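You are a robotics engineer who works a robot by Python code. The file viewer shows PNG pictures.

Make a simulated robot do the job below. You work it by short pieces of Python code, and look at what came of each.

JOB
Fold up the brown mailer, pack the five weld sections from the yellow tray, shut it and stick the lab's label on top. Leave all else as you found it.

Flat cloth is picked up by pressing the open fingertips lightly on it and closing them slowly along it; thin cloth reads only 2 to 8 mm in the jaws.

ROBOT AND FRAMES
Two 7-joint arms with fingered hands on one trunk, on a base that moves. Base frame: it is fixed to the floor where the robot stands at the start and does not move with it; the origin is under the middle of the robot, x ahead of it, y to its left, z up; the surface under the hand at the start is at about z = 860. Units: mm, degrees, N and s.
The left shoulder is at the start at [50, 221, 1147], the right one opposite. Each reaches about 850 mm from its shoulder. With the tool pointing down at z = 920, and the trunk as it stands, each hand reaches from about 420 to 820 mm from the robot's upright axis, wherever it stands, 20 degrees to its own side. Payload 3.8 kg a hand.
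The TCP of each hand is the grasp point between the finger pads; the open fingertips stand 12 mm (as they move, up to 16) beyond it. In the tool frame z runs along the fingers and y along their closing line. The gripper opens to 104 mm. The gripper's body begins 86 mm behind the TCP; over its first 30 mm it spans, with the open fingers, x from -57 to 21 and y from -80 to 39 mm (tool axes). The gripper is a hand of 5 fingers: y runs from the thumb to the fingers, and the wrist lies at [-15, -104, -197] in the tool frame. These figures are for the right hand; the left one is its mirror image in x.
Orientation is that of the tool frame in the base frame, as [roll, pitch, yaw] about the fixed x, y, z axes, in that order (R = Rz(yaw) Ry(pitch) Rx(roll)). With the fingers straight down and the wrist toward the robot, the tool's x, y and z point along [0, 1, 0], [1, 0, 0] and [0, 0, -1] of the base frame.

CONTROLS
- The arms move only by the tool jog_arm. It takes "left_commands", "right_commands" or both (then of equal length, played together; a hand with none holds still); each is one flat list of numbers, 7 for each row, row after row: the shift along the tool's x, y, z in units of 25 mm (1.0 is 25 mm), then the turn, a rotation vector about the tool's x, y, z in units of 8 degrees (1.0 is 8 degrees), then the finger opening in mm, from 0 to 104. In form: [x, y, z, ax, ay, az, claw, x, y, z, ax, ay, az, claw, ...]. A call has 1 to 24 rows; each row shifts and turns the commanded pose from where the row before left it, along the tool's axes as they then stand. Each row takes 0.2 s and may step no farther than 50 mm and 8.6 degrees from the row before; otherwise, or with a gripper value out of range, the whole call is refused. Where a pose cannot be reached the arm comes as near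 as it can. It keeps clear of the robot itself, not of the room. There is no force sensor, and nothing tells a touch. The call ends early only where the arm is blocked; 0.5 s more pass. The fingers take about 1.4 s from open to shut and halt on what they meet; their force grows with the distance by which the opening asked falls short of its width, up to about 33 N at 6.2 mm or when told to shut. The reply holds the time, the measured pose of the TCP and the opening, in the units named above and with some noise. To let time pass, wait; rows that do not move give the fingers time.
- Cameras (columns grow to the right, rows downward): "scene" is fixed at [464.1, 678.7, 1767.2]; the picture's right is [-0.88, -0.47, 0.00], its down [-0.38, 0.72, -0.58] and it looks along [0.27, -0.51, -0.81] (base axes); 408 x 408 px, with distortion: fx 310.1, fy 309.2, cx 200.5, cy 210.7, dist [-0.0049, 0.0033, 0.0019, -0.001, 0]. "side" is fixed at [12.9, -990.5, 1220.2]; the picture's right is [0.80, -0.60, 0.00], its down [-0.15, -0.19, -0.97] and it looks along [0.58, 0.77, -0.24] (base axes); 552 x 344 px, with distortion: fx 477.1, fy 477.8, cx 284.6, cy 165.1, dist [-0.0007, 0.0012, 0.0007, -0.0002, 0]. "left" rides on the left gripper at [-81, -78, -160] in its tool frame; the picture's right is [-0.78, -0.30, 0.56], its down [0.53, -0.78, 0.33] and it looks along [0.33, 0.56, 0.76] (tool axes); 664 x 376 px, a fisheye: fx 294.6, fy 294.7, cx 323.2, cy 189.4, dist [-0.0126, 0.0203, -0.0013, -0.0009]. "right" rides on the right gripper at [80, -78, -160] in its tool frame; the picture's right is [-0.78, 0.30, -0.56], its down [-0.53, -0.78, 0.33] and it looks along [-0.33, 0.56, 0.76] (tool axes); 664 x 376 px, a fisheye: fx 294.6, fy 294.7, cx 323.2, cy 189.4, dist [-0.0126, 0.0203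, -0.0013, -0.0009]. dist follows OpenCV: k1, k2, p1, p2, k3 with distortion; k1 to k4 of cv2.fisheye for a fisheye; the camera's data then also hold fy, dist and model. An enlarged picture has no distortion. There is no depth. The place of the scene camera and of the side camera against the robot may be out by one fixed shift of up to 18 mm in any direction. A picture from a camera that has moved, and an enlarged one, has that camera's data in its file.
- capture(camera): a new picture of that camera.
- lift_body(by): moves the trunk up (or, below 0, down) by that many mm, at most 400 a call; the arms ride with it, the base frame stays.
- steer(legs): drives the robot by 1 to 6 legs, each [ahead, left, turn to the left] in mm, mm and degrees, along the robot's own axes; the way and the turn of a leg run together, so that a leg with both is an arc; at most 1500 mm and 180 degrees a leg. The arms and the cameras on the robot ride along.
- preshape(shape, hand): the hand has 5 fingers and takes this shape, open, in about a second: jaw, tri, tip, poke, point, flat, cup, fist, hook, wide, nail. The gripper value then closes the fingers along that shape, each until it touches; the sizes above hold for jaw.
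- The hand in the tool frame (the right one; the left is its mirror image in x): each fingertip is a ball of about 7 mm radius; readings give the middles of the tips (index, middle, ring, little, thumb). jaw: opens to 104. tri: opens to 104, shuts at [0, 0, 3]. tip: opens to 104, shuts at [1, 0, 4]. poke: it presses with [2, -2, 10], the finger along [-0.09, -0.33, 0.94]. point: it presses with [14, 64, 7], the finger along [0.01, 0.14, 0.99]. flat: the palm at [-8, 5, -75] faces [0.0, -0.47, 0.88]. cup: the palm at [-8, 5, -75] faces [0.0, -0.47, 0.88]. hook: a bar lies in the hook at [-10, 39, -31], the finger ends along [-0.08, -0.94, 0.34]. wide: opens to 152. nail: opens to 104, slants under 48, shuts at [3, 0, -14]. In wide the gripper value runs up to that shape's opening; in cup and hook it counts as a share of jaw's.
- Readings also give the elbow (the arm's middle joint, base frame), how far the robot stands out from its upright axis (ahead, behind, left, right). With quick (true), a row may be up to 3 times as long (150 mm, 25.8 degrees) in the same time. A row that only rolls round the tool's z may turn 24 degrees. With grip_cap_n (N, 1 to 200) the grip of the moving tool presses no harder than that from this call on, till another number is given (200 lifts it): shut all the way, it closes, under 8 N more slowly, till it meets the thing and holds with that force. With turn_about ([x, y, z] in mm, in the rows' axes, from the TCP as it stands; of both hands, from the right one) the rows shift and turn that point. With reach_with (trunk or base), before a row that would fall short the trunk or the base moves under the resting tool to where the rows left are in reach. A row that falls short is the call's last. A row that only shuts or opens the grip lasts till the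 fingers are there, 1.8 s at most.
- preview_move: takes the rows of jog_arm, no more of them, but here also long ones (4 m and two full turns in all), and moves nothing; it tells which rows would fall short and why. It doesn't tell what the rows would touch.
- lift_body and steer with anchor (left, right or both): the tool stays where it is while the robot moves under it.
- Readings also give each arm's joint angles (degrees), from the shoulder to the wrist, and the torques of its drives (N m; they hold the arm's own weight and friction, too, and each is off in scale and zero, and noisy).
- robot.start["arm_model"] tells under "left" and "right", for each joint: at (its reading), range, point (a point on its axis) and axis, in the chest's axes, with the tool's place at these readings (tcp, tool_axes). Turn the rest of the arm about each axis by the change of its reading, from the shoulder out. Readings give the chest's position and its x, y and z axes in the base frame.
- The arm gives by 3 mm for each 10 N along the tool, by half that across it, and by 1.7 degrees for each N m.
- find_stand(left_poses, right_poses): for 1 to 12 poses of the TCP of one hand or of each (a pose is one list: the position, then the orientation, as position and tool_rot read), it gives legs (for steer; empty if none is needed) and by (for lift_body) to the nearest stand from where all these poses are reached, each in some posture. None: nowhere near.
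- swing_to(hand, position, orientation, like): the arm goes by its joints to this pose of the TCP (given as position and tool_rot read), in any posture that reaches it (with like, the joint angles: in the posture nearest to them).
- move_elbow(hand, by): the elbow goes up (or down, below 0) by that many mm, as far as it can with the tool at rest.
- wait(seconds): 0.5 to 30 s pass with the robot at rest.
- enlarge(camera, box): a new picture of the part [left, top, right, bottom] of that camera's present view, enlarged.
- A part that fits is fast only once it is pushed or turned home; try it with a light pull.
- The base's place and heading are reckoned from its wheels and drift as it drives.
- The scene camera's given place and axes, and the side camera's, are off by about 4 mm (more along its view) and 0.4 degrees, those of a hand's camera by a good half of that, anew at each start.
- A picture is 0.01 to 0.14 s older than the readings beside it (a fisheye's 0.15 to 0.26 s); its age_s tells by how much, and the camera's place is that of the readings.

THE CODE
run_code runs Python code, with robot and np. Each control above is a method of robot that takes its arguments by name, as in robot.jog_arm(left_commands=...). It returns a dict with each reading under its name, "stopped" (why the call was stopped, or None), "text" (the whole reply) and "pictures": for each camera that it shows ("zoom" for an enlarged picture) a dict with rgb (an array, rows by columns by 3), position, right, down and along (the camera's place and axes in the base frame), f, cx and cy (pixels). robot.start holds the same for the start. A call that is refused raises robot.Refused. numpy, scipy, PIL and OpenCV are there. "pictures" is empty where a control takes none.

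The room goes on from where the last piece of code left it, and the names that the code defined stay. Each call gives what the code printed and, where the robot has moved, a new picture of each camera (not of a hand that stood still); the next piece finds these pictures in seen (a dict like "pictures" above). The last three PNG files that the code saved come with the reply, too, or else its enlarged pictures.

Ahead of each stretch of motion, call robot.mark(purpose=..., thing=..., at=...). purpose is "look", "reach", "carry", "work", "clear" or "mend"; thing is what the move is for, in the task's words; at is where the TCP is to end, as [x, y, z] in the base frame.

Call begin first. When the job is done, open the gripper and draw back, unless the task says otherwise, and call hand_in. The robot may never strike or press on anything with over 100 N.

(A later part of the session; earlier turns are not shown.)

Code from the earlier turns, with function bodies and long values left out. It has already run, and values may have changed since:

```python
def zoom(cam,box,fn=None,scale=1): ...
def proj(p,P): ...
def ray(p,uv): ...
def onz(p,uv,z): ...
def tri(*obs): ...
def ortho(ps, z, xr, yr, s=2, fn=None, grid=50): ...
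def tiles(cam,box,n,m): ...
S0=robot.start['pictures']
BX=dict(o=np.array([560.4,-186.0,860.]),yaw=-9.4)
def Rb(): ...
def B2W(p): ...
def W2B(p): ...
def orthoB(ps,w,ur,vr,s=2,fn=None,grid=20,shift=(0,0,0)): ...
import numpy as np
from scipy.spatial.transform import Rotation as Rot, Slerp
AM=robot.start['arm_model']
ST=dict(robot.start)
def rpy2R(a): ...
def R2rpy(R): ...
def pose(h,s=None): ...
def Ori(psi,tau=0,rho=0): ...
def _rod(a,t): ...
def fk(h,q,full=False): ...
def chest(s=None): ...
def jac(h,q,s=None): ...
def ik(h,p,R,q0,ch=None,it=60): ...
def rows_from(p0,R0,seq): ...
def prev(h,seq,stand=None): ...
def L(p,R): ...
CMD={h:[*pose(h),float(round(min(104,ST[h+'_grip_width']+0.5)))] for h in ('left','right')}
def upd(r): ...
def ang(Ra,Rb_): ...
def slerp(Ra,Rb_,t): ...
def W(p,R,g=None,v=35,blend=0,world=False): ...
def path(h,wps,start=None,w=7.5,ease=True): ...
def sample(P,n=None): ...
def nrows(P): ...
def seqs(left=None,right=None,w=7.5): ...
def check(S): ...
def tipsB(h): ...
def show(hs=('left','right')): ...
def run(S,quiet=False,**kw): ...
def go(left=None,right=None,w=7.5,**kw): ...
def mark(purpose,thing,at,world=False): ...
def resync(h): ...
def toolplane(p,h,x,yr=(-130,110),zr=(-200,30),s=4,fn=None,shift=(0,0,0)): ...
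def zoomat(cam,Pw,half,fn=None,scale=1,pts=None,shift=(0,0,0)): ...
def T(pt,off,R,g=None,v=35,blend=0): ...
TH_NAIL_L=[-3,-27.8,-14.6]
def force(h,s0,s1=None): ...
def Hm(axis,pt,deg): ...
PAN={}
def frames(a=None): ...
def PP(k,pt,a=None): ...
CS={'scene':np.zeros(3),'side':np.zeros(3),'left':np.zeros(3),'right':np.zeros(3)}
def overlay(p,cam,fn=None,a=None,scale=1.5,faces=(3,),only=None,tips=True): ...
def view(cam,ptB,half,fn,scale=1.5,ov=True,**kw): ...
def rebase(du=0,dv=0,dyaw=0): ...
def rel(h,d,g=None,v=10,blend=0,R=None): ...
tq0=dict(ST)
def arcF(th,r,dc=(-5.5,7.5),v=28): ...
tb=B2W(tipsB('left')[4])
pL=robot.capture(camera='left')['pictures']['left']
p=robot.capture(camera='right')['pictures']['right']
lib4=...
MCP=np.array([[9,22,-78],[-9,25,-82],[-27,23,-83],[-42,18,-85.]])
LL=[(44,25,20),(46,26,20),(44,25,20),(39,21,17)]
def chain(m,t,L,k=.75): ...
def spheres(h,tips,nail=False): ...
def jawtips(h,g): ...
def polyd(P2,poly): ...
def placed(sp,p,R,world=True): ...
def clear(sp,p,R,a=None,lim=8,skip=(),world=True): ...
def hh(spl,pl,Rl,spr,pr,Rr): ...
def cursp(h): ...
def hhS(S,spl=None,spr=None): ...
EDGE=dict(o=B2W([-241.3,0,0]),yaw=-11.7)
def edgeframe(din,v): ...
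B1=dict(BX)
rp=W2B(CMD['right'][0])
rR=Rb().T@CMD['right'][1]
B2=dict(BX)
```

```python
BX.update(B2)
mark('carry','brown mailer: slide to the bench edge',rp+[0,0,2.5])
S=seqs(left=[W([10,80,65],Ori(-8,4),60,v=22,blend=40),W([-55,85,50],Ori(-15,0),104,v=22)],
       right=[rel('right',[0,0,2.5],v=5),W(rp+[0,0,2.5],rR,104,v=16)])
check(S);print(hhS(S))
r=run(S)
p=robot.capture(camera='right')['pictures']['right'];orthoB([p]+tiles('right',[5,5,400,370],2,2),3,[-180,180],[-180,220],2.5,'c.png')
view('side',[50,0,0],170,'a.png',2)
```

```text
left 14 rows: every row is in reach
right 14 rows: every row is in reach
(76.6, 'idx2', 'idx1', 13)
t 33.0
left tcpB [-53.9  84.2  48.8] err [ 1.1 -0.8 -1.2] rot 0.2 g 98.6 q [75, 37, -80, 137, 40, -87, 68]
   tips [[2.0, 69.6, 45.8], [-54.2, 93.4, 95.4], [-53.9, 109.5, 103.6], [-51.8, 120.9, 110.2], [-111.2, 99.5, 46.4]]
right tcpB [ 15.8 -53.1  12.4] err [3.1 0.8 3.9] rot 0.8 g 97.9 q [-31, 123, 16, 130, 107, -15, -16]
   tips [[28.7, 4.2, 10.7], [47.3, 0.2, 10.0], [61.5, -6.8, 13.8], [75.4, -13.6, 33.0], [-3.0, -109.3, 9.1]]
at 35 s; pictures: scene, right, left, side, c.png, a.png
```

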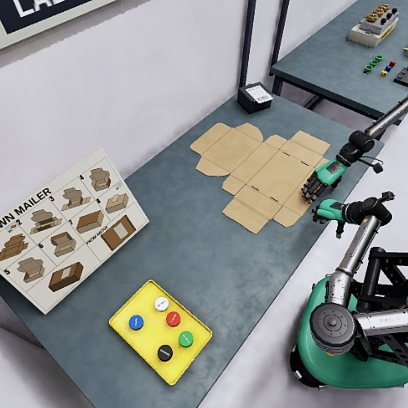

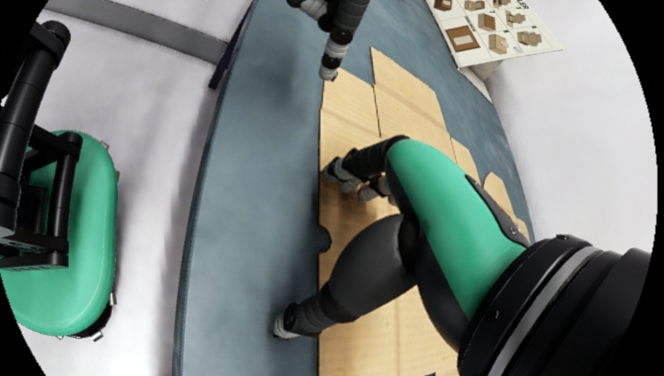

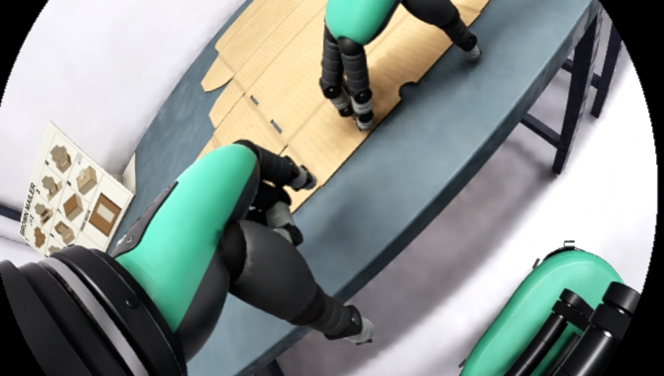

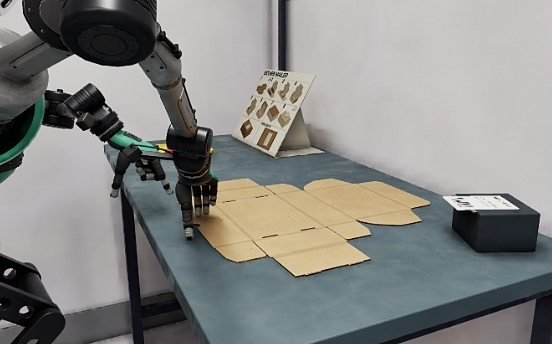

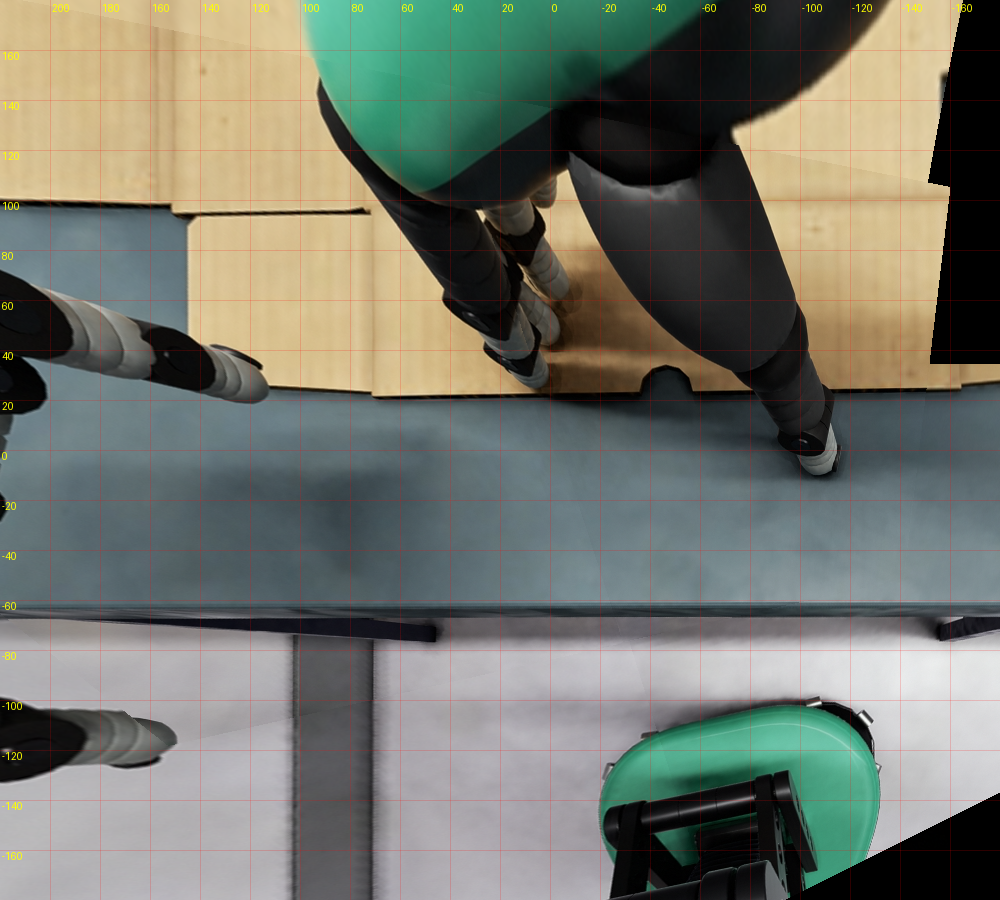

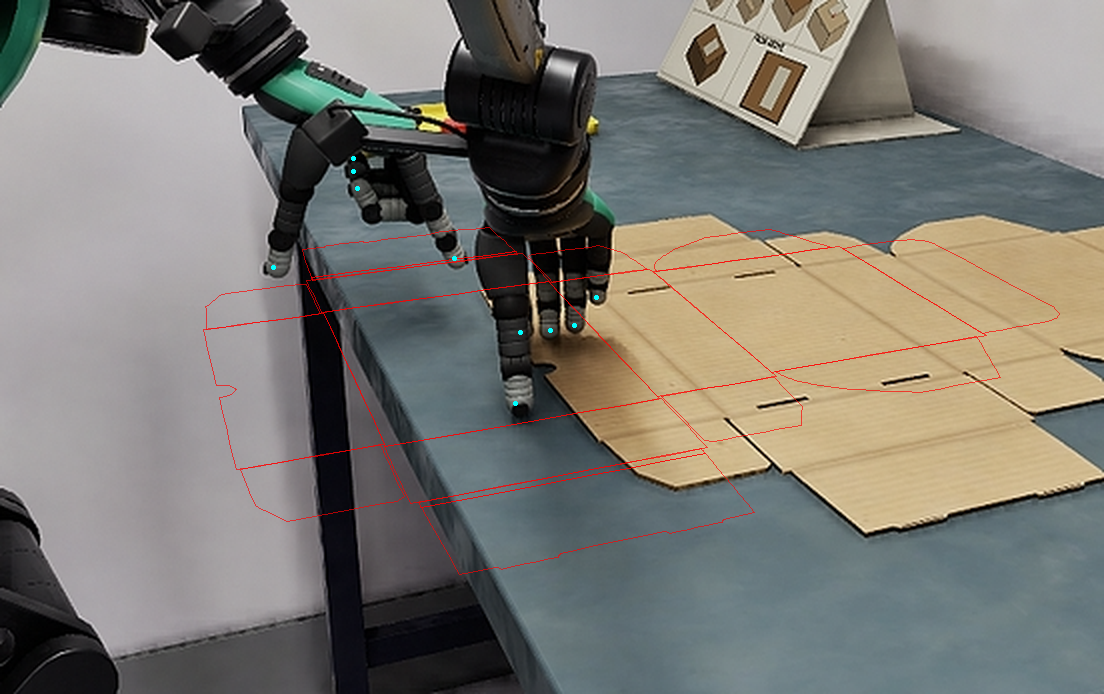

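```python
rebase(180.5,-44.3,0.7);B1=dict(BX)
IDX_L=[0,58.5,3.8];MID_R=[-10.5,58.9,4]
def iksols(h,p,R,n=60,seed=0):
    rs=np.random.RandomState(seed);rg=np.array(AM[h]['range']);out=[]
    for i in range(n):
        q,e=ik(h,p,R,rg[:,0]+rs.rand(7)*(rg[:,1]-rg[:,0]))
        if e<1: out.append(q)
    return out
wR=T([92,-252,45],MID_R,Ori(5,-5),104)
sols=[q for q in iksols('right',wR['p'],wR['R']) if q[1]<88]
c,Rc=chest()
for q in sorted(sols,key=lambda q:q[0]): print(q.round().astype(int),W2B(c+Rc@fk('right',q,True)[3][3]).round())
```

```text
{'o': array([ 562.71358227, -185.84324063,  860.        ]), 'yaw': -11.0}
[ 34  47   1  94  43 -87   8] [-346. -319.  120.]
[  34   47    0   94 -136   87 -172] [-347. -322.  122.]
[  34   48   -1   94 -135   86 -171] [-347. -325.  125.]
[  34   52   -4   94 -132   83 -169] [-350. -338.  138.]
[ 34  40   6  94  37 -91   3] [-340. -296.  102.]
[ 35  58 -10  94  53 -80  15] [-354. -353.  158.]
[ 35  34  10  94  31 -94  -1] [-333. -271.   88.]
[ 36  29  14  94  26 -96  -5] [-327. -249.   79.]
[ 37  62 -15  94  56 -77  17] [-356. -363.  174.]
[  38   25   17   94 -159   98  171] [-321. -230.   74.]
[  39   65  -20   94 -121   74 -162] [-357. -370.  189.]
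[  40   66  -22   94 -120   73 -161] [-358. -373.  195.]
[  45    9   29   94    2 -101  -25] [-298. -153.   74.]
[ 54  -4  42  94 -15 -99 -39] [-276.  -89.  100.]
[ 55  -5  43  94 164  99 140] [-275.  -85.  102.]
[ 55  -5  44  94 163  99 140] [-274.  -81.  105.]
[ 56  -6  45  94 162  99 139] [-273.  -78.  107.]
[ 56  -6  45  94 162  99 138] [-272.  -77.  108.]
[ 57  -7  46  94 -20 -98 -43] [-270.  -72.  112.]
[ 63 -12  53  94 -27 -96 -49] [-262.  -48.  134.]
[ 80 -20  73  94 -45 -86 -62] [-245.   -7.  207.]
[ 84 -21  78  94 132  83 116] [-242.   -2.  224.]
[ 85  78 -80  94  74 -58  26] [-358. -390.  273.]
[ 90 -22  85  94 127  79 112] [-239.    2.  250.]
[ 95 -22  91  94 123  76 110] [-237.    3.  273.]
[101 -22  98  94 119  72 107] [-236.    1.  298.]
[ 106   78 -104   94 -103   55 -153] [-357. -390.  293.]
[110 -20 109  94 111  64 103] [-236.   -8.  339.]
[118 -17 117  94 106  58 101] [-239.  -22.  371.]
[ 138   73 -143   94  -95   46 -151] [-352. -382.  337.]
[ 140   72 -145   94  -94   45 -151] [-351. -381.  342.]
[141   5 147  94  75  30 101] [-265. -127.  467.]
[141   5 147  94  75  29 101] [-265. -128.  467.]
at 35 s; pictures: none, as the robot has not moved
```

```python
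up=rel('right',[15,-10,70])
q0,e=ik('right',up['p'],up['R'],ST['right_joint angles']);print(q0.round(),e)
for like in ([37,62,-15,94,56,-77,17],[55,75,-45,94,68,-66,24],[85,78,-80,94,74,-58,26]):
    wR=T([92,-252,80],MID_R,Ori(5,-5),104)
    q1,e=ik('right',wR['p'],wR['R'],like);print(q1.round(),e)
    print([W2B(c+Rc@fk('right',q0+(q1-q0)*t)[0]).round().astype(int).tolist() for t in np.linspace(0,1,7)])
```

```text
[-21. 115.  21. 129. 116. -31. -22.] 0.005772058702019216
[ 41.  62. -15.  94.  58. -81.  16.] 0.020641719438579603
[[-153, -18, 78], [-95, -85, 102], [-55, -150, 116], [-28, -204, 118], [-7, -240, 110], [12, -254, 97], [33, -247, 89]]
[ 59.  74. -43.  94.  69. -70.  22.] 0.03000397649458951
[[-153, -18, 78], [-98, -90, 97], [-61, -155, 107], [-37, -205, 106], [-16, -236, 97], [7, -248, 89], [33, -247, 89]]
[ 88.  78. -78.  94.  76. -63.  25.] 0.012957428218662479
[[-153, -18, 78], [-97, -101, 96], [-65, -169, 102], [-43, -213, 96], [-22, -234, 84], [3, -241, 79], [33, -247, 89]]
at 35 s; pictures: none, as the robot has not moved
```

```python
mark('mend','brown mailer: rear edges of the side flaps',[33,-247,20])
S=seqs(left=[T([20,215,75],IDX_L,Ori(-10,-3),104,v=40,blend=50),T([92,245,40],IDX_L,Ori(-5,-5),104,v=35)],right=[rel('right',[10,-5,55],v=15)])
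check(S);r=run(S,quiet=True)
def swing(h,w,like):
    r=upd(robot.swing_to(hand=h,position=[float(x) for x in w['p']],orientation=[float(x) for x in R2rpy(w['R'])],like=[float(x) for x in like]))
    if r['stopped']: print('STOPPED',r['stopped'])
    CMD[h][0]=w['p'];CMD[h][1]=w['R'];return r
r=swing('right',T([92,-252,45],MID_R,Ori(5,-5),104),[45,68,-25,94,61,-76,19]);show(['right'])
r=go(left=[T([88,245,9],IDX_L,Ori(-5,-5),104,v=10)],right=[T([88,-252,8],MID_R,Ori(5,-5),104,v=10)])
```

```text
left 9 rows: every row is in reach
right 9 rows: every row is in reach
right tcpB [  32.7 -246.6   53.5] err [-0.2 -0.  -0.6] rot 0.2 g 97.7 q [41, 68, -23, 95, 61, -72, 20]
   tips [[89.9, -235.3, 45.0], [92.1, -252.7, 44.9], [93.4, -269.7, 47.9], [95.1, -285.1, 67.1], [-25.7, -251.8, 57.9]]
t 41.3
left tcpB [ 29.7 249.6  15.7] err [-0.6 -0.5 -2.2] rot 0.2 g 97.5 q [81, 24, -74, 74, 55, -67, 35]
   tips [[85.9, 245.0, 7.7], [32.0, 258.3, 62.4], [30.2, 274.1, 70.8], [30.9, 285.6, 77.5], [-29.4, 254.8, 18.6]]
right tcpB [  28.3 -246.4   17. ] err [-0.7  0.2 -0.1] rot 0.2 g 97.7 q [36, 68, -24, 95, 60, -67, 21]
   tips [[85.4, -234.9, 8.6], [87.7, -252.3, 8.5], [89.1, -269.4, 11.5], [90.7, -284.7, 30.8], [-30.1, -251.6, 21.3]]
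at 41 s; pictures: scene, right, left, side
```

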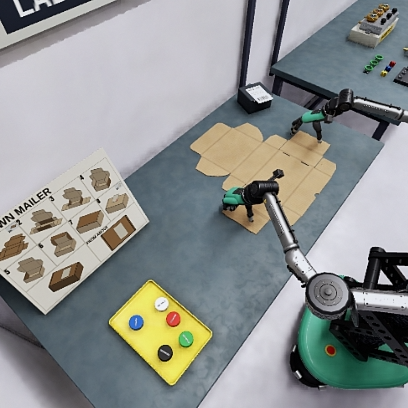

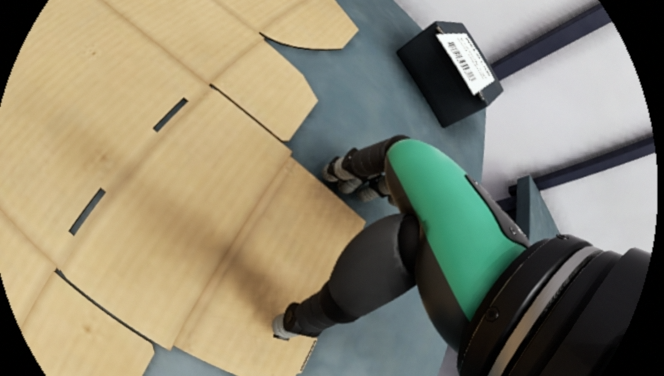

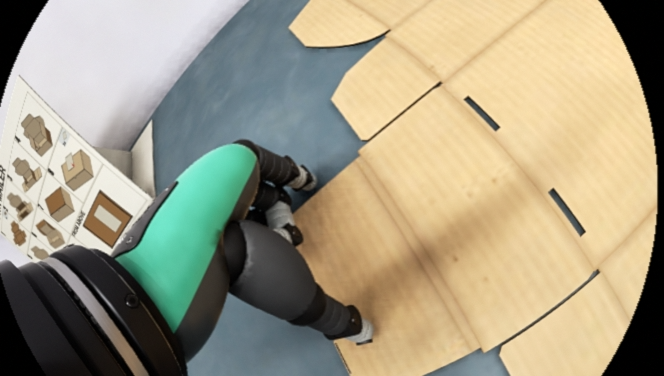

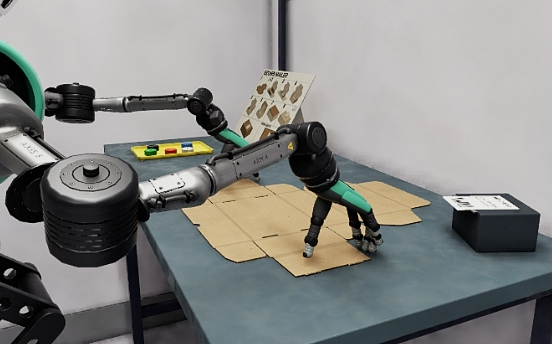

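```python
l1=T([83,245,7.6],IDX_L,Ori(-5,-5),104,v=4,blend=2);r1=T([83.3,-252,6],MID_R,Ori(5,-5),104,v=4,blend=2)
BX.update(B2)
mark('carry','brown mailer: slide to the bench edge',[25,-246,15])
S=seqs(left=[l1,T([82,245,7.2],IDX_L,Ori(-5,-5),104,v=16)],right=[r1,T([83.3,-252,6],MID_R,Ori(5,-5),104,v=16)])
check(S);r=run(S)
view('side',[50,0,0],170,'a.png',2)
orthoB([robot.capture(camera='right')['pictures']['right']],3,[-180,200],[-320,320],1.8,'b.png')
orthoB([robot.capture(camera='left')['pictures']['left']],3,[-180,200],[-320,320],1.8,'c.png')
```

```text
left 14 rows: every row is in reach
right 14 rows: every row is in reach
t 44.8
left tcpB [ 26.2 250.4  16.3] err [1.9 0.3 0.2] rot 0.3 g 96.7 q [71, 58, -72, 123, 51, -71, 50]
   tips [[80.9, 246.0, 8.4], [28.2, 259.1, 63.0], [26.5, 275.0, 71.4], [27.2, 286.4, 78.1], [-32.8, 255.9, 18.8]]
right tcpB [  25.1 -247.6   16.6] err [ 0.8 -1.   1.5] rot 0.5 g 94.6 q [24, 117, -41, 139, 55, -37, 68]
   tips [[82.2, -235.9, 9.6], [85.7, -254.0, 8.0], [85.9, -270.5, 11.6], [87.4, -285.8, 30.8], [-35.4, -253.2, 20.4]]
at 46 s; pictures: scene, right, left, side, a.png, b.png, c.png
```

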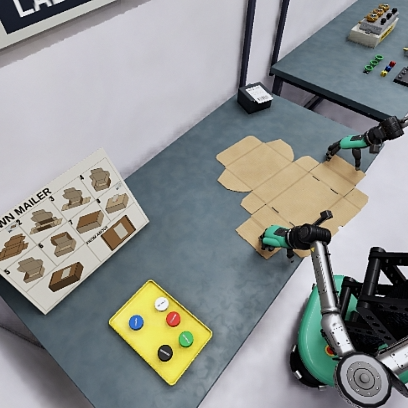

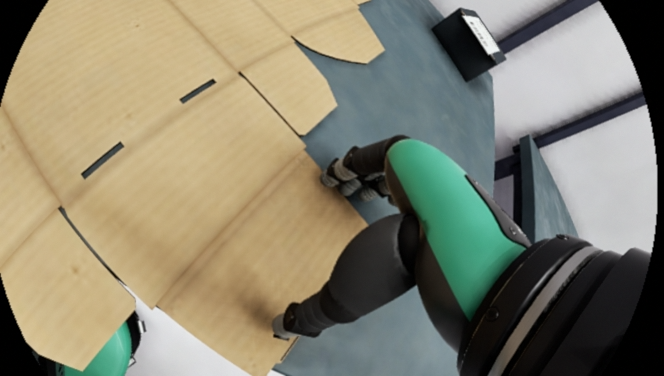

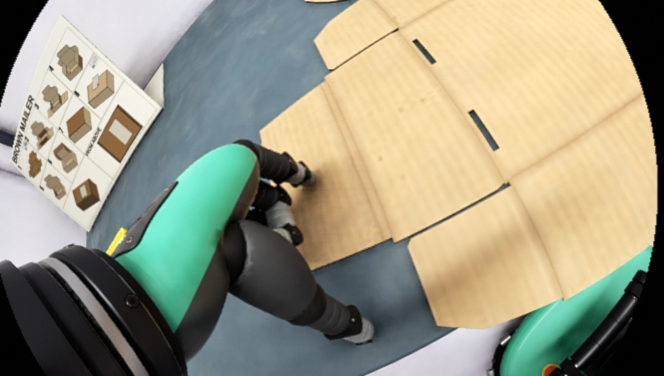

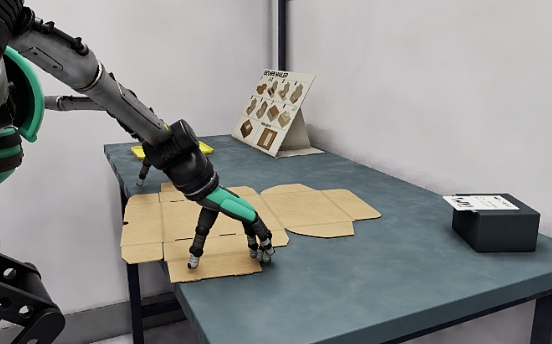

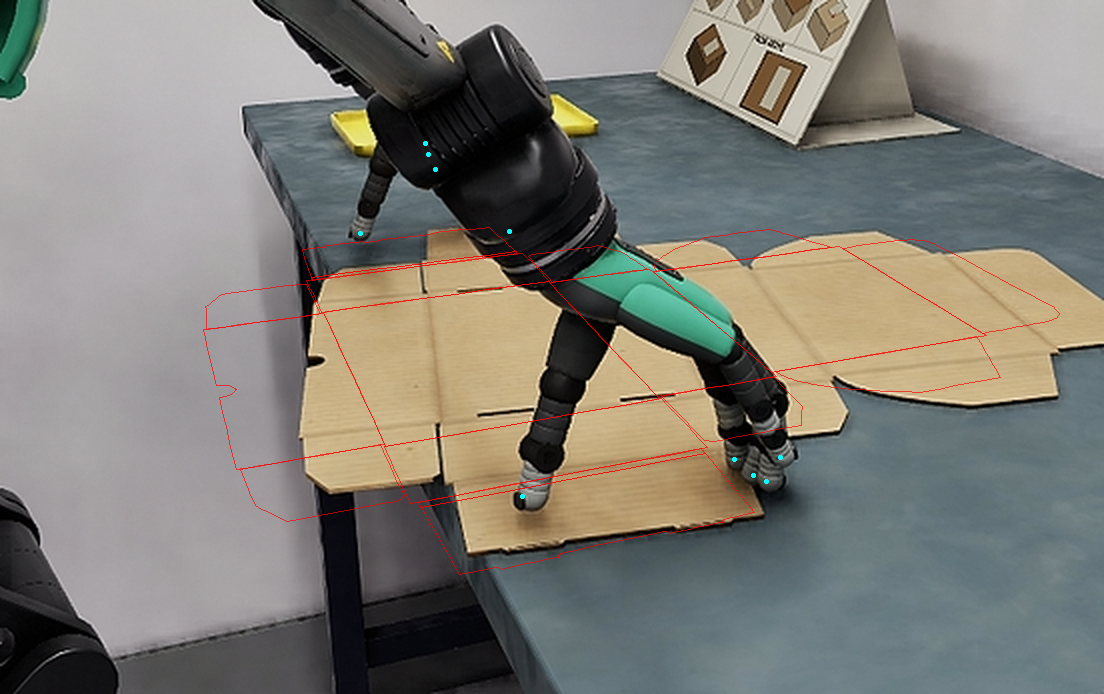

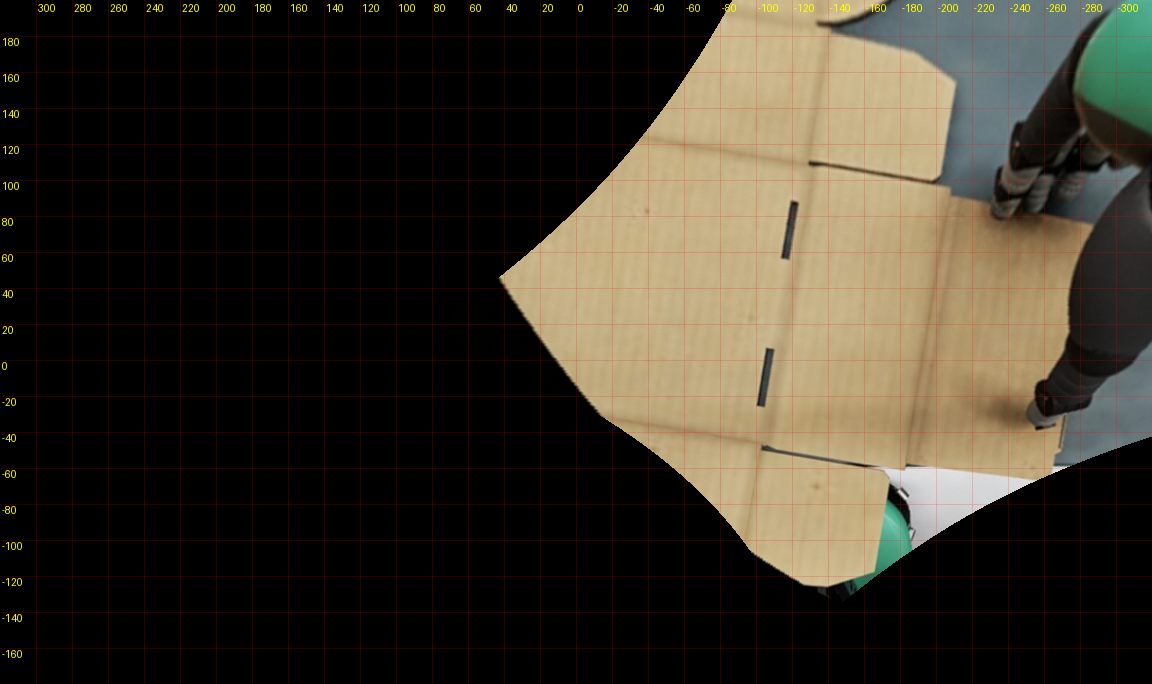

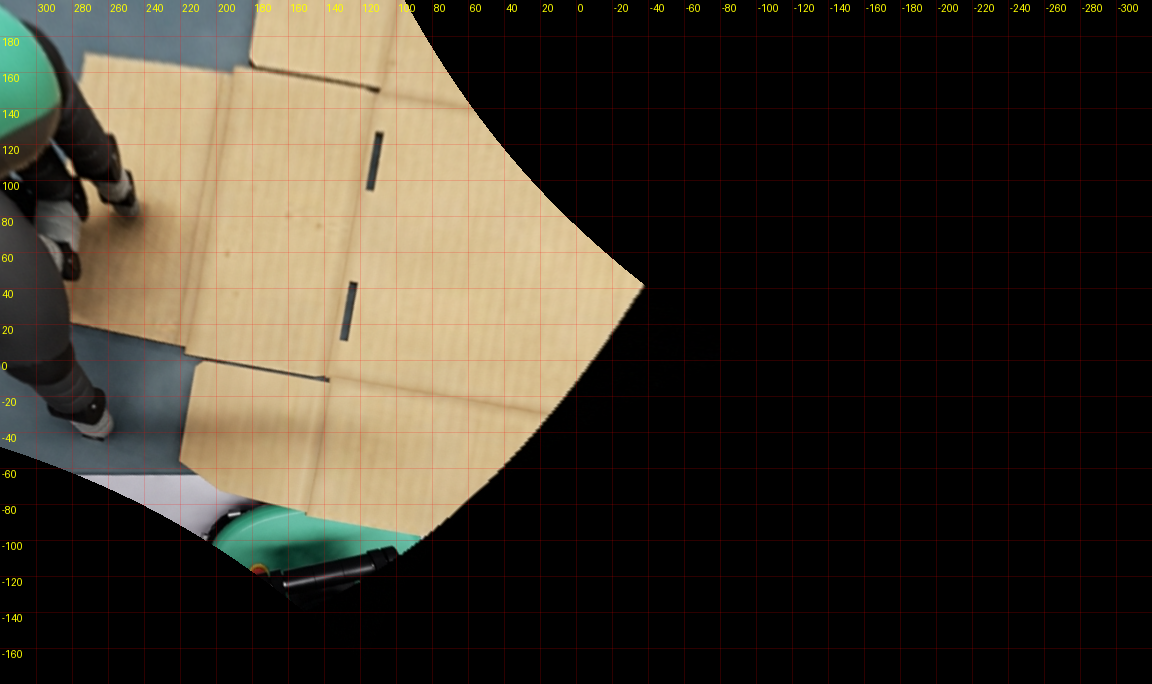

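```python
rebase(50.1,3.5,-9.3)
mark('mend','brown mailer: slide to the bench edge',[25,250,12])
cur=W2B(CMD['left'][0]+CMD['left'][1]@IDX_L);print(cur)
S=seqs(left=[T(cur+[25,0,18],IDX_L,Ori(3,-6),104,v=20,blend=15),T([90,243,24],IDX_L,Ori(0,-6),104,v=25,blend=10),T([88,243,4.5],IDX_L,Ori(0,-6),104,v=8)])
check(S);r=run(S)
l1=T([83,243,4.3],IDX_L,Ori(0,-6),104,v=4,blend=2)
BX.update(B2)
r=go(left=[l1,T([82,243,3.8],IDX_L,Ori(-3,-6),104,v=11)])
orthoB([robot.capture(camera='right')['pictures']['right']],3,[-180,200],[-320,320],1.8,'b.png')
orthoB([robot.capture(camera='left')['pictures']['left']],3,[-180,200],[-320,320],1.8,'c.png')
```

```text
{'o': array([ 444.71616049, -112.59292697,  860.        ]), 'yaw': -21.0}
[ -7.54662544 243.48081741   7.2       ]
left 8 rows: every row is in reach
t 48.1
left tcpB [ 30.1 243.6  14.1] err [-0.1  0.6 -0.3] rot 0.1 g 91.9 q [76, 42, -73, 99, 56, -68, 36]
   tips [[88.4, 243.6, 6.6], [32.2, 252.5, 60.7], [29.2, 268.2, 69.2], [28.9, 279.7, 75.8], [-29.1, 243.7, 17.7]]
t 50.9
left tcpB [ 23.5 244.8  15.2] err [-0.8 -1.2  1.5] rot 0.3 g 91.9 q [71, 56, -73, 122, 50, -73, 52]
   tips [[75.0, 241.8, 5.5], [25.9, 253.6, 61.8], [23.7, 269.4, 70.3], [24.1, 280.9, 76.9], [-35.7, 248.1, 18.6]]
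at 52 s; pictures: scene, left, side, b.png, c.png
```

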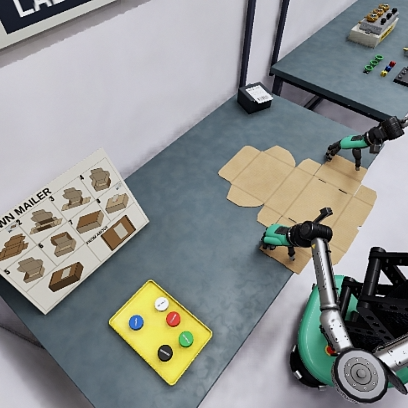

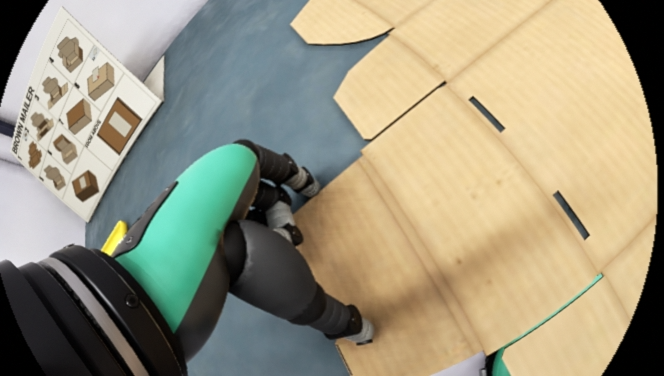

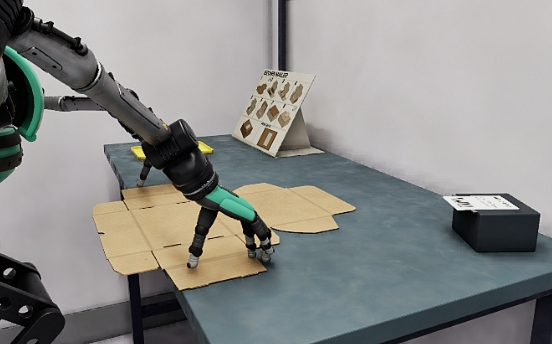

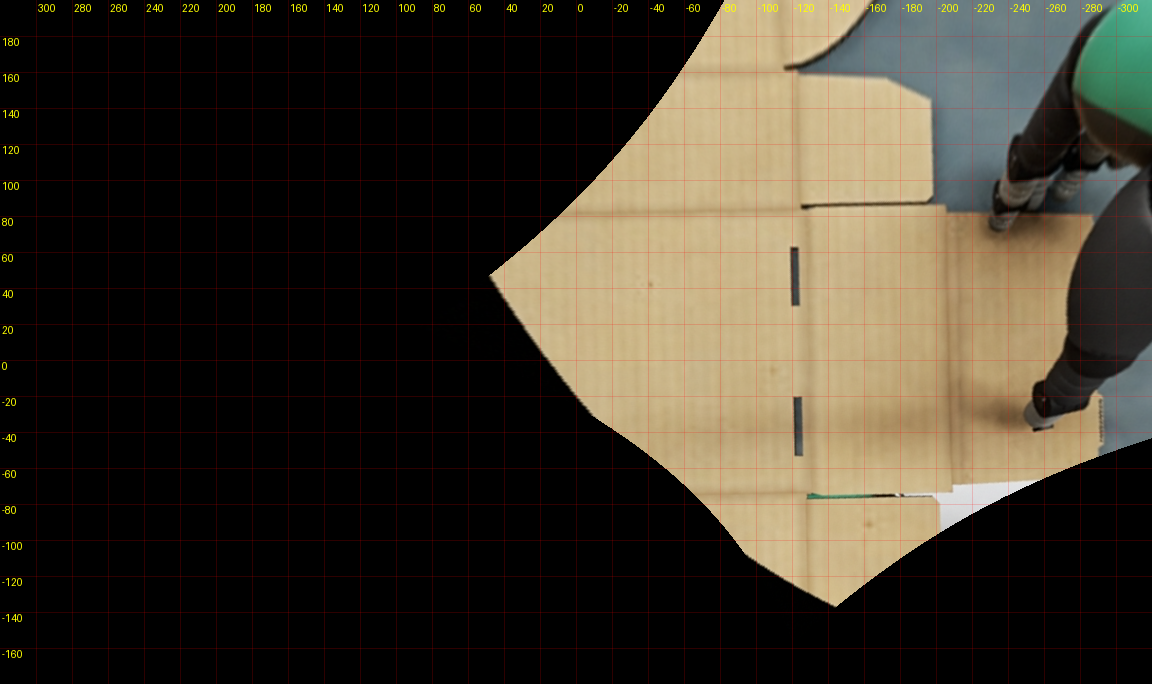

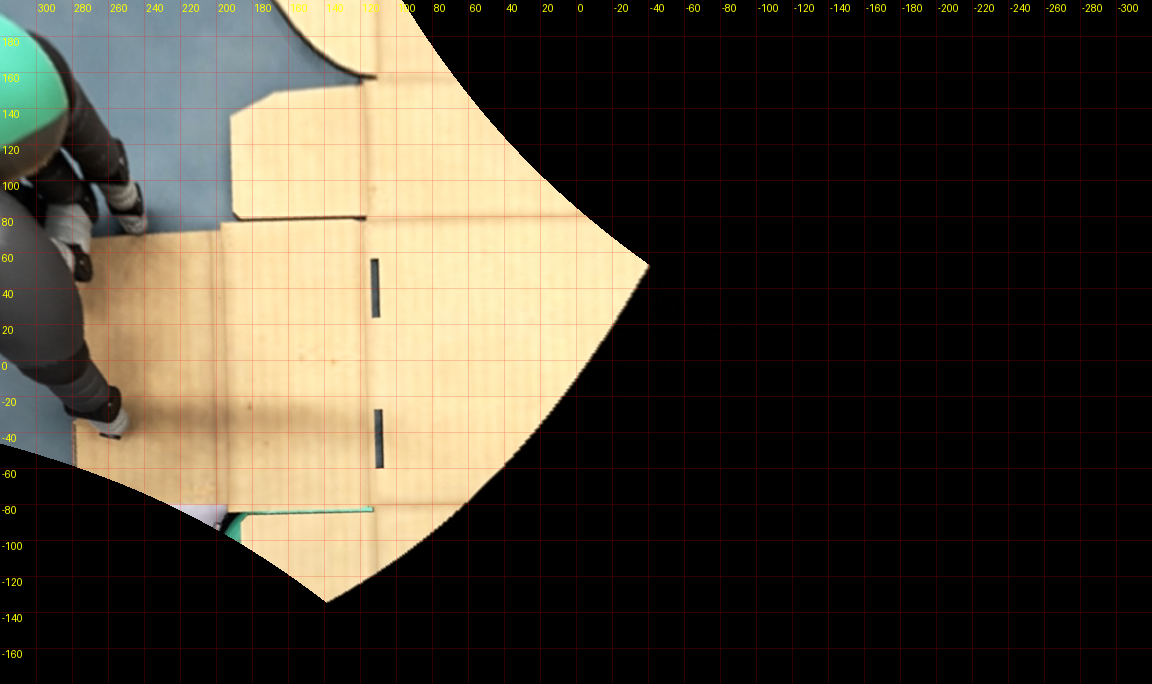

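```python
rebase(1.5,-6,1.5)
mark('reach','brown mailer: back wall and lid',[360,-40,70])
S=seqs(left=[rel('left',[3,-5,35],v=20,blend=20),W([-52,75,45],Ori(-5,10),104,v=35)],
       right=[rel('right',[8,3,45],v=20,blend=30),W([200,-130,100],Ori(8,5),104,v=40,blend=60),W([365,-40,75],Ori(0,12),104,v=40)])
check(S);print(hhS(S))
```

```text
{'o': array([ 395.19945258, -112.04008112,  860.        ]), 'yaw': -10.2}
left 13 rows: every row is in reach
right 13 rows: every row is in reach
(189.0, 'cam', 'cam', 6)
at 52 s; pictures: scene, side
```

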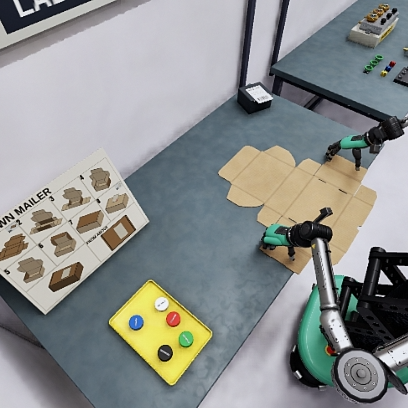

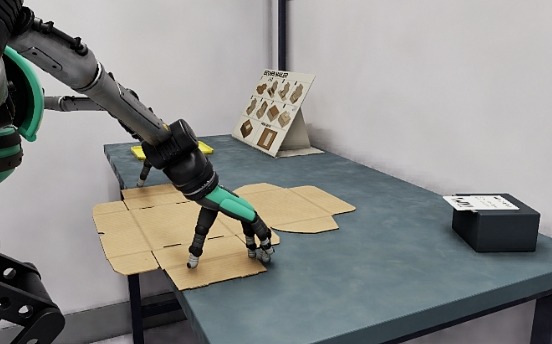

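```python
r=run(S)
r=upd(robot.preshape(shape='jaw',hand='left'));r=upd(robot.preshape(shape='hook',hand='right'))
print(ST['left_fingertips'],ST['left_grip_width']);print(ST['right_fingertips'],ST['right_grip_width'])
pr,Rr=pose('right')
p=zoomat('side',pr+[0,0,40],70,'a.png',1.5)
toolplane(p,'right',-10,(-100,100),(-140,30),5,'b.png',shift=CS['side'])
```

```text
t 57.7
left tcpB [-51.1  74.4  44.3] err [ 0.9 -0.6 -0.7] rot 0.2 g 99.2 q [72, 30, -86, 139, 20, -98, 82]
   tips [[6.3, 69.8, 52.3], [-61.0, 84.1, 89.8], [-64.8, 100.1, 97.1], [-65.9, 111.8, 103.5], [-108.8, 79.4, 31.6]]
right tcpB [365.5 -41.6  76.7] err [ 0.5 -1.6  1.7] rot 0.1 g 95.6 q [69, 23, -43, 65, 22, -66, 37]
   tips [[423.5, -35.2, 85.9], [423.7, -52.2, 84.7], [423.1, -69.8, 88.5], [417.8, -85.2, 107.0], [307.0, -41.6, 63.6]]
[[-6.3, 57.4, 3.1], [11.3, 58.3, 4.8], [28.0, 59.8, -0.1], [42.5, 55.4, -18.9], [0.1, -59.3, 2.5]] 98.7
[[8.6, 34.0, -16.2], [-9.9, 39.1, -9.6], [-28.1, 33.1, -13.2], [-47.3, 24.0, -28.3], [48.9, 48.5, -42.9]] 40.1
at 60 s; pictures: scene, right, left, side, a.png, b.png
```

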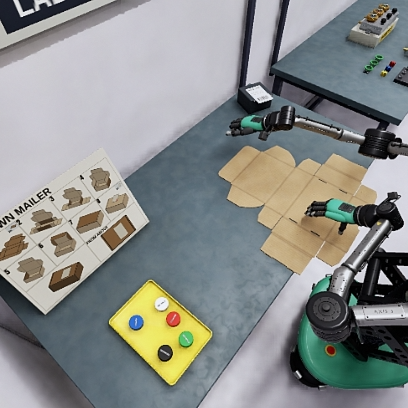

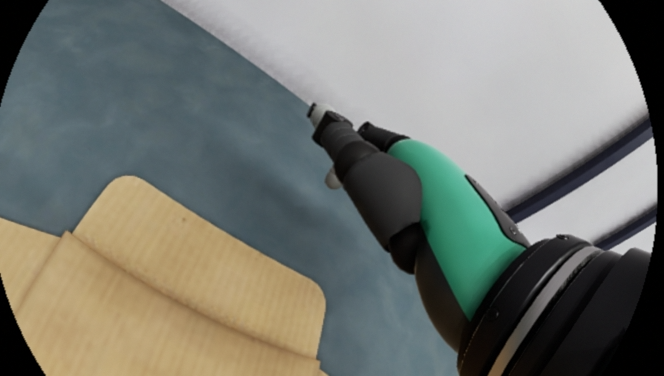

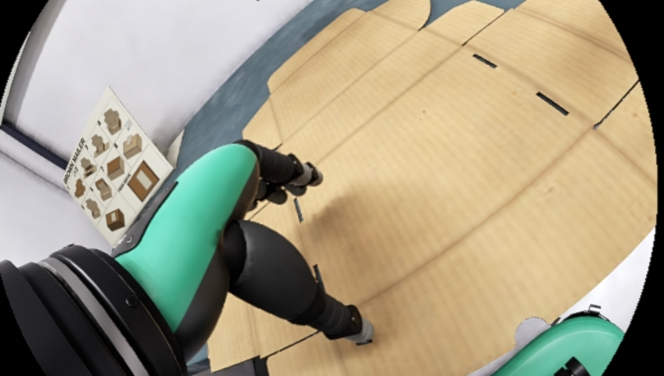

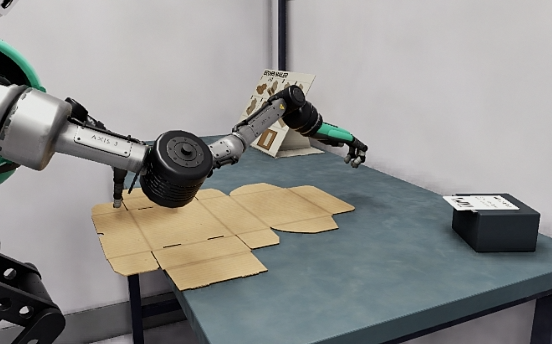

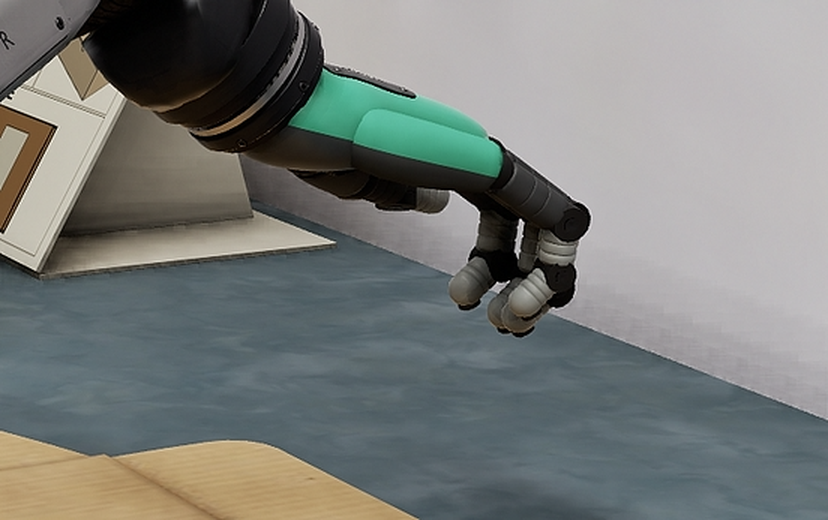

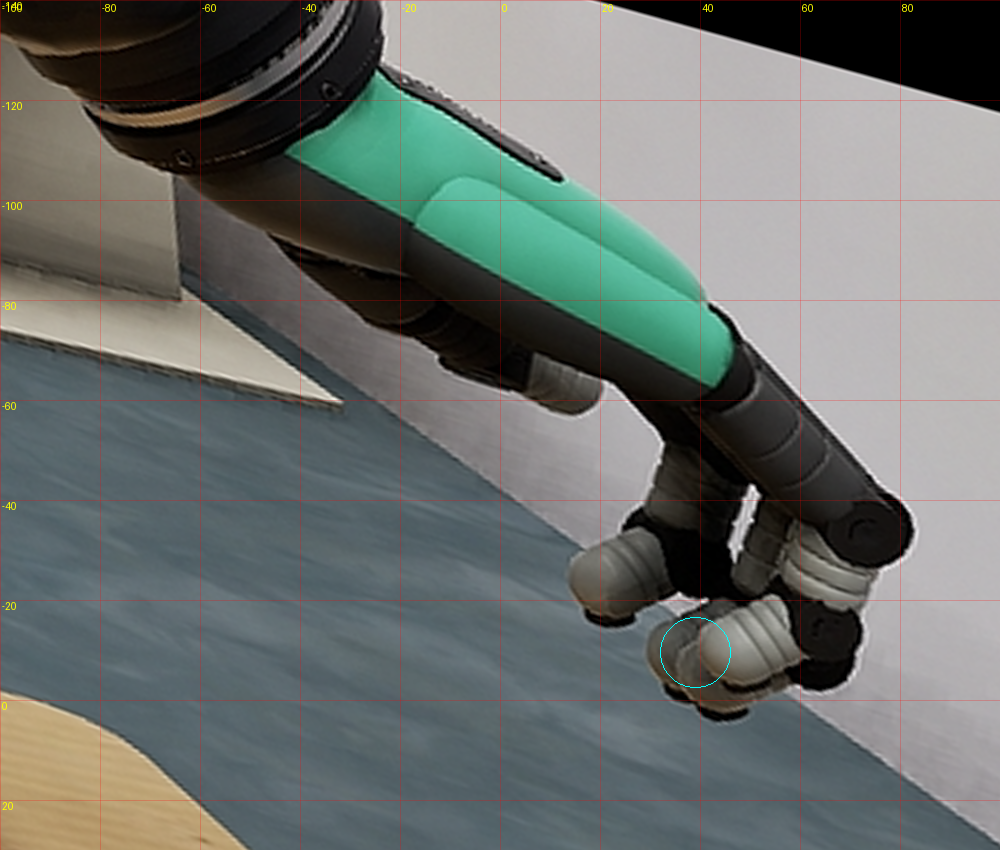

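```python
HOOK=[8.6,34,-16.2];TH_L=[0,-59.3,2.5]
mark('work','brown mailer: tip the lid up',[-52,75,14])
S=seqs(left=[T([-110,79,12],TH_L,Ori(-5,12),104,v=10),T([-110,79,2],TH_L,Ori(-5,12),104,v=3)],right=[T([402,-66,50],HOOK,Ori(0,6),104,v=15,blend=10),T([400,-68,19],HOOK,Ori(0,3),104,v=8)])
check(S);r=run(S)
view('side',[150,0,20],150,'a.png',2)
view('side',[370,-60,25],50,'b.png',1.5)
```

```text
left 9 rows: every row is in reach
right 9 rows: every row is in reach
t 62.5
left tcpB [-52.   73.2  16.2] err [ 0.8 -0.8 -0.6] rot 0.4 g 97.4 q [69, 30, -91, 138, 13, -96, 84]
   tips [[4.1, 62.0, 24.7], [6.8, 79.5, 23.2], [8.8, 96.1, 28.4], [1.9, 111.2, 45.9], [-111.0, 78.4, 3.2]]
right tcpB [367.7 -76.6   1.8] err [0.8 0.  0.8] rot 0.2 g 40.1 q [69, 21, -41, 51, 28, -61, 28]
   tips [[399.4, -68.8, 20.7], [404.0, -87.0, 14.3], [398.5, -104.6, 18.1], [387.6, -122.9, 34.2], [413.1, -27.4, 45.4]]
at 63 s; pictures: scene, right, left, side, a.png, b.png
```

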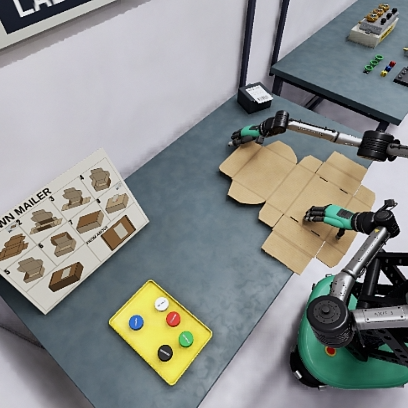

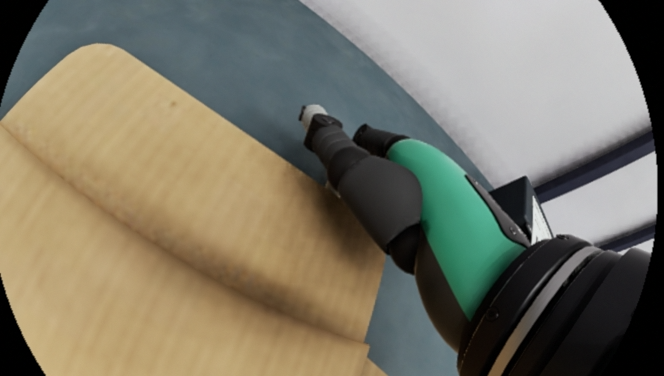

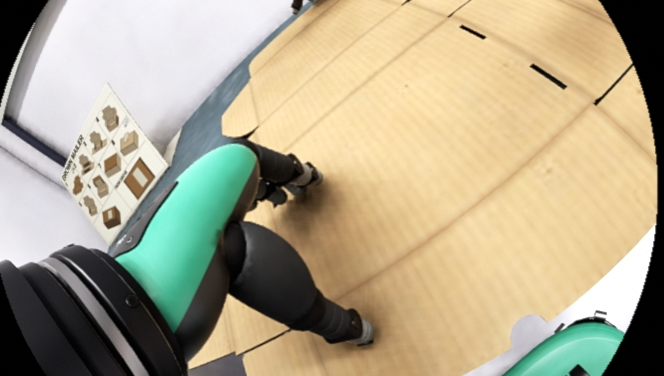

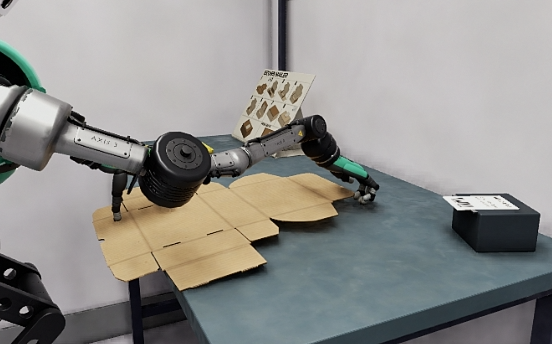

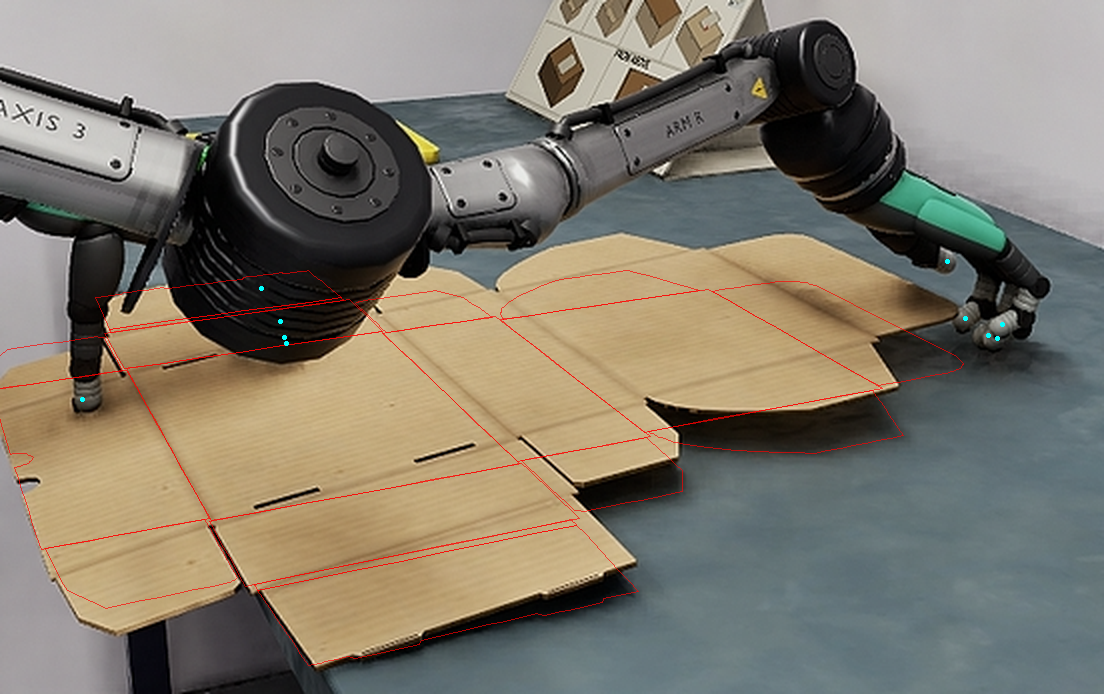

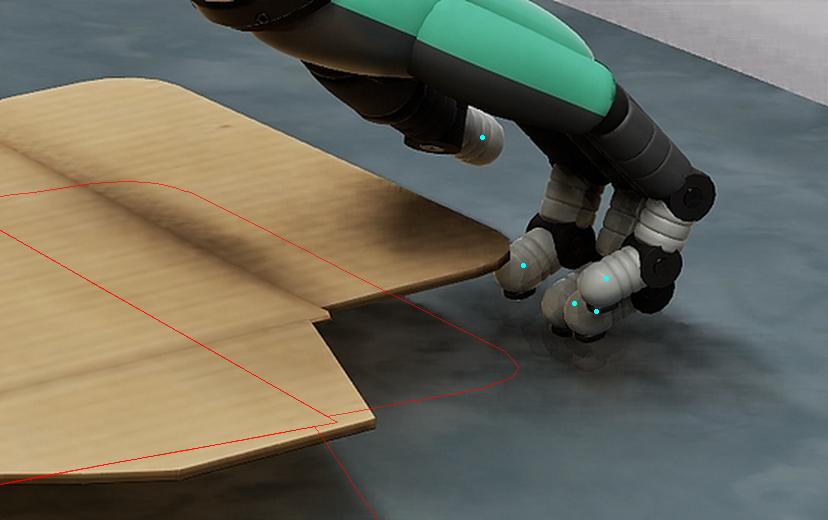

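```python
MID_L=[11.3,58.3,4.5]
def arcK(th,r,v=-68):
    t=np.radians(th);return [79.5+r*np.cos(t)+8.5*np.sin(t),v,1.5+r*np.sin(t)-8.5*np.cos(t)]
mark('work','brown mailer: back wall',arcK(40,283))
r=go(right=[T([371,-68,20],HOOK,Ori(0,3),104,v=12,blend=4),T([370,-68,29],HOOK,Ori(0,3),104,v=6)],quiet=True)
S=seqs(left=[T([9,80,16],MID_L,Ori(-5,0),104,v=8,blend=4),T([10,80,4],MID_L,Ori(-5,-7),104,v=5)],right=[T(arcK(8,290),HOOK,Ori(0,3),104,v=6)])
check(S);r=run(S);tq0=dict(ST)
S=seqs(right=[T(arcK(th,rr),HOOK,Ori(0,3),104,v=18) for th,rr in((14,289),(20,287.5),(27,286),(34,284),(40,283))])
check(S);r=run(S);show(['left']);print(ST['right_fingertips'],W2B(ST['right_elbow']))
view('side',[150,0,90],150,'a.png',2,a=dict(K=40))
view('side',arcK(40,283),50,'b.png',1.5,a=dict(K=40))
```

```text
left 4 rows: every row is in reach
right 4 rows: every row is in reach
t 65.9
left tcpB [-46.2  73.2  19.8] err [ 1.9 -0.5  4.2] rot 1.2 g 101.3 q [71, 27, -80, 128, 38, -97, 77]
   tips [[9.9, 62.3, 10.8], [12.2, 79.8, 10.7], [15.4, 96.2, 13.9], [14.2, 110.7, 33.2], [-104.5, 78.3, 24.0]]
right tcpB [336.  -75.7  15.4] err [ 1.3  0.9 -0.1] rot 0.2 g 40.1 q [64, 28, -42, 66, 29, -68, 33]
   tips [[369.1, -67.9, 33.9], [372.3, -86.0, 27.9], [366.8, -103.7, 31.7], [355.9, -122.0, 47.8], [381.4, -26.5, 59.0]]
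right 10 rows: every row is in reach
t 69.0
right tcpB [267.9 -76.9 158.5] err [-0.8 -0.3 -0.4] rot 0.2 g 39.9 q [69, 34, -37, 89, 35, -91, 36]
   tips [[298.9, -68.7, 177.0], [304.2, -87.3, 171.0], [298.6, -105.1, 175.6], [287.7, -123.3, 190.9], [313.3, -27.8, 202.1]]
left tcpB [-48.7  73.1  20.8] err [-0.6 -0.7  5.2] rot 1.5 g 103.3 q [71, 27, -80, 128, 38, -97, 77]
   tips [[7.4, 62.1, 12.1], [10.7, 79.9, 10.7], [13.0, 96.0, 15.3], [11.6, 110.6, 34.5], [-108.3, 78.1, 24.5]]
[[8.2, 32.0, -16.8], [-10.5, 36.9, -10.6], [-28.2, 31.5, -15.5], [-46.4, 21.4, -31.4], [49.1, 47.8, -41.1]] [ -66.08380829 -271.96052365  186.1       ]
at 69 s; pictures: scene, right, left, side, a.png, b.png
```

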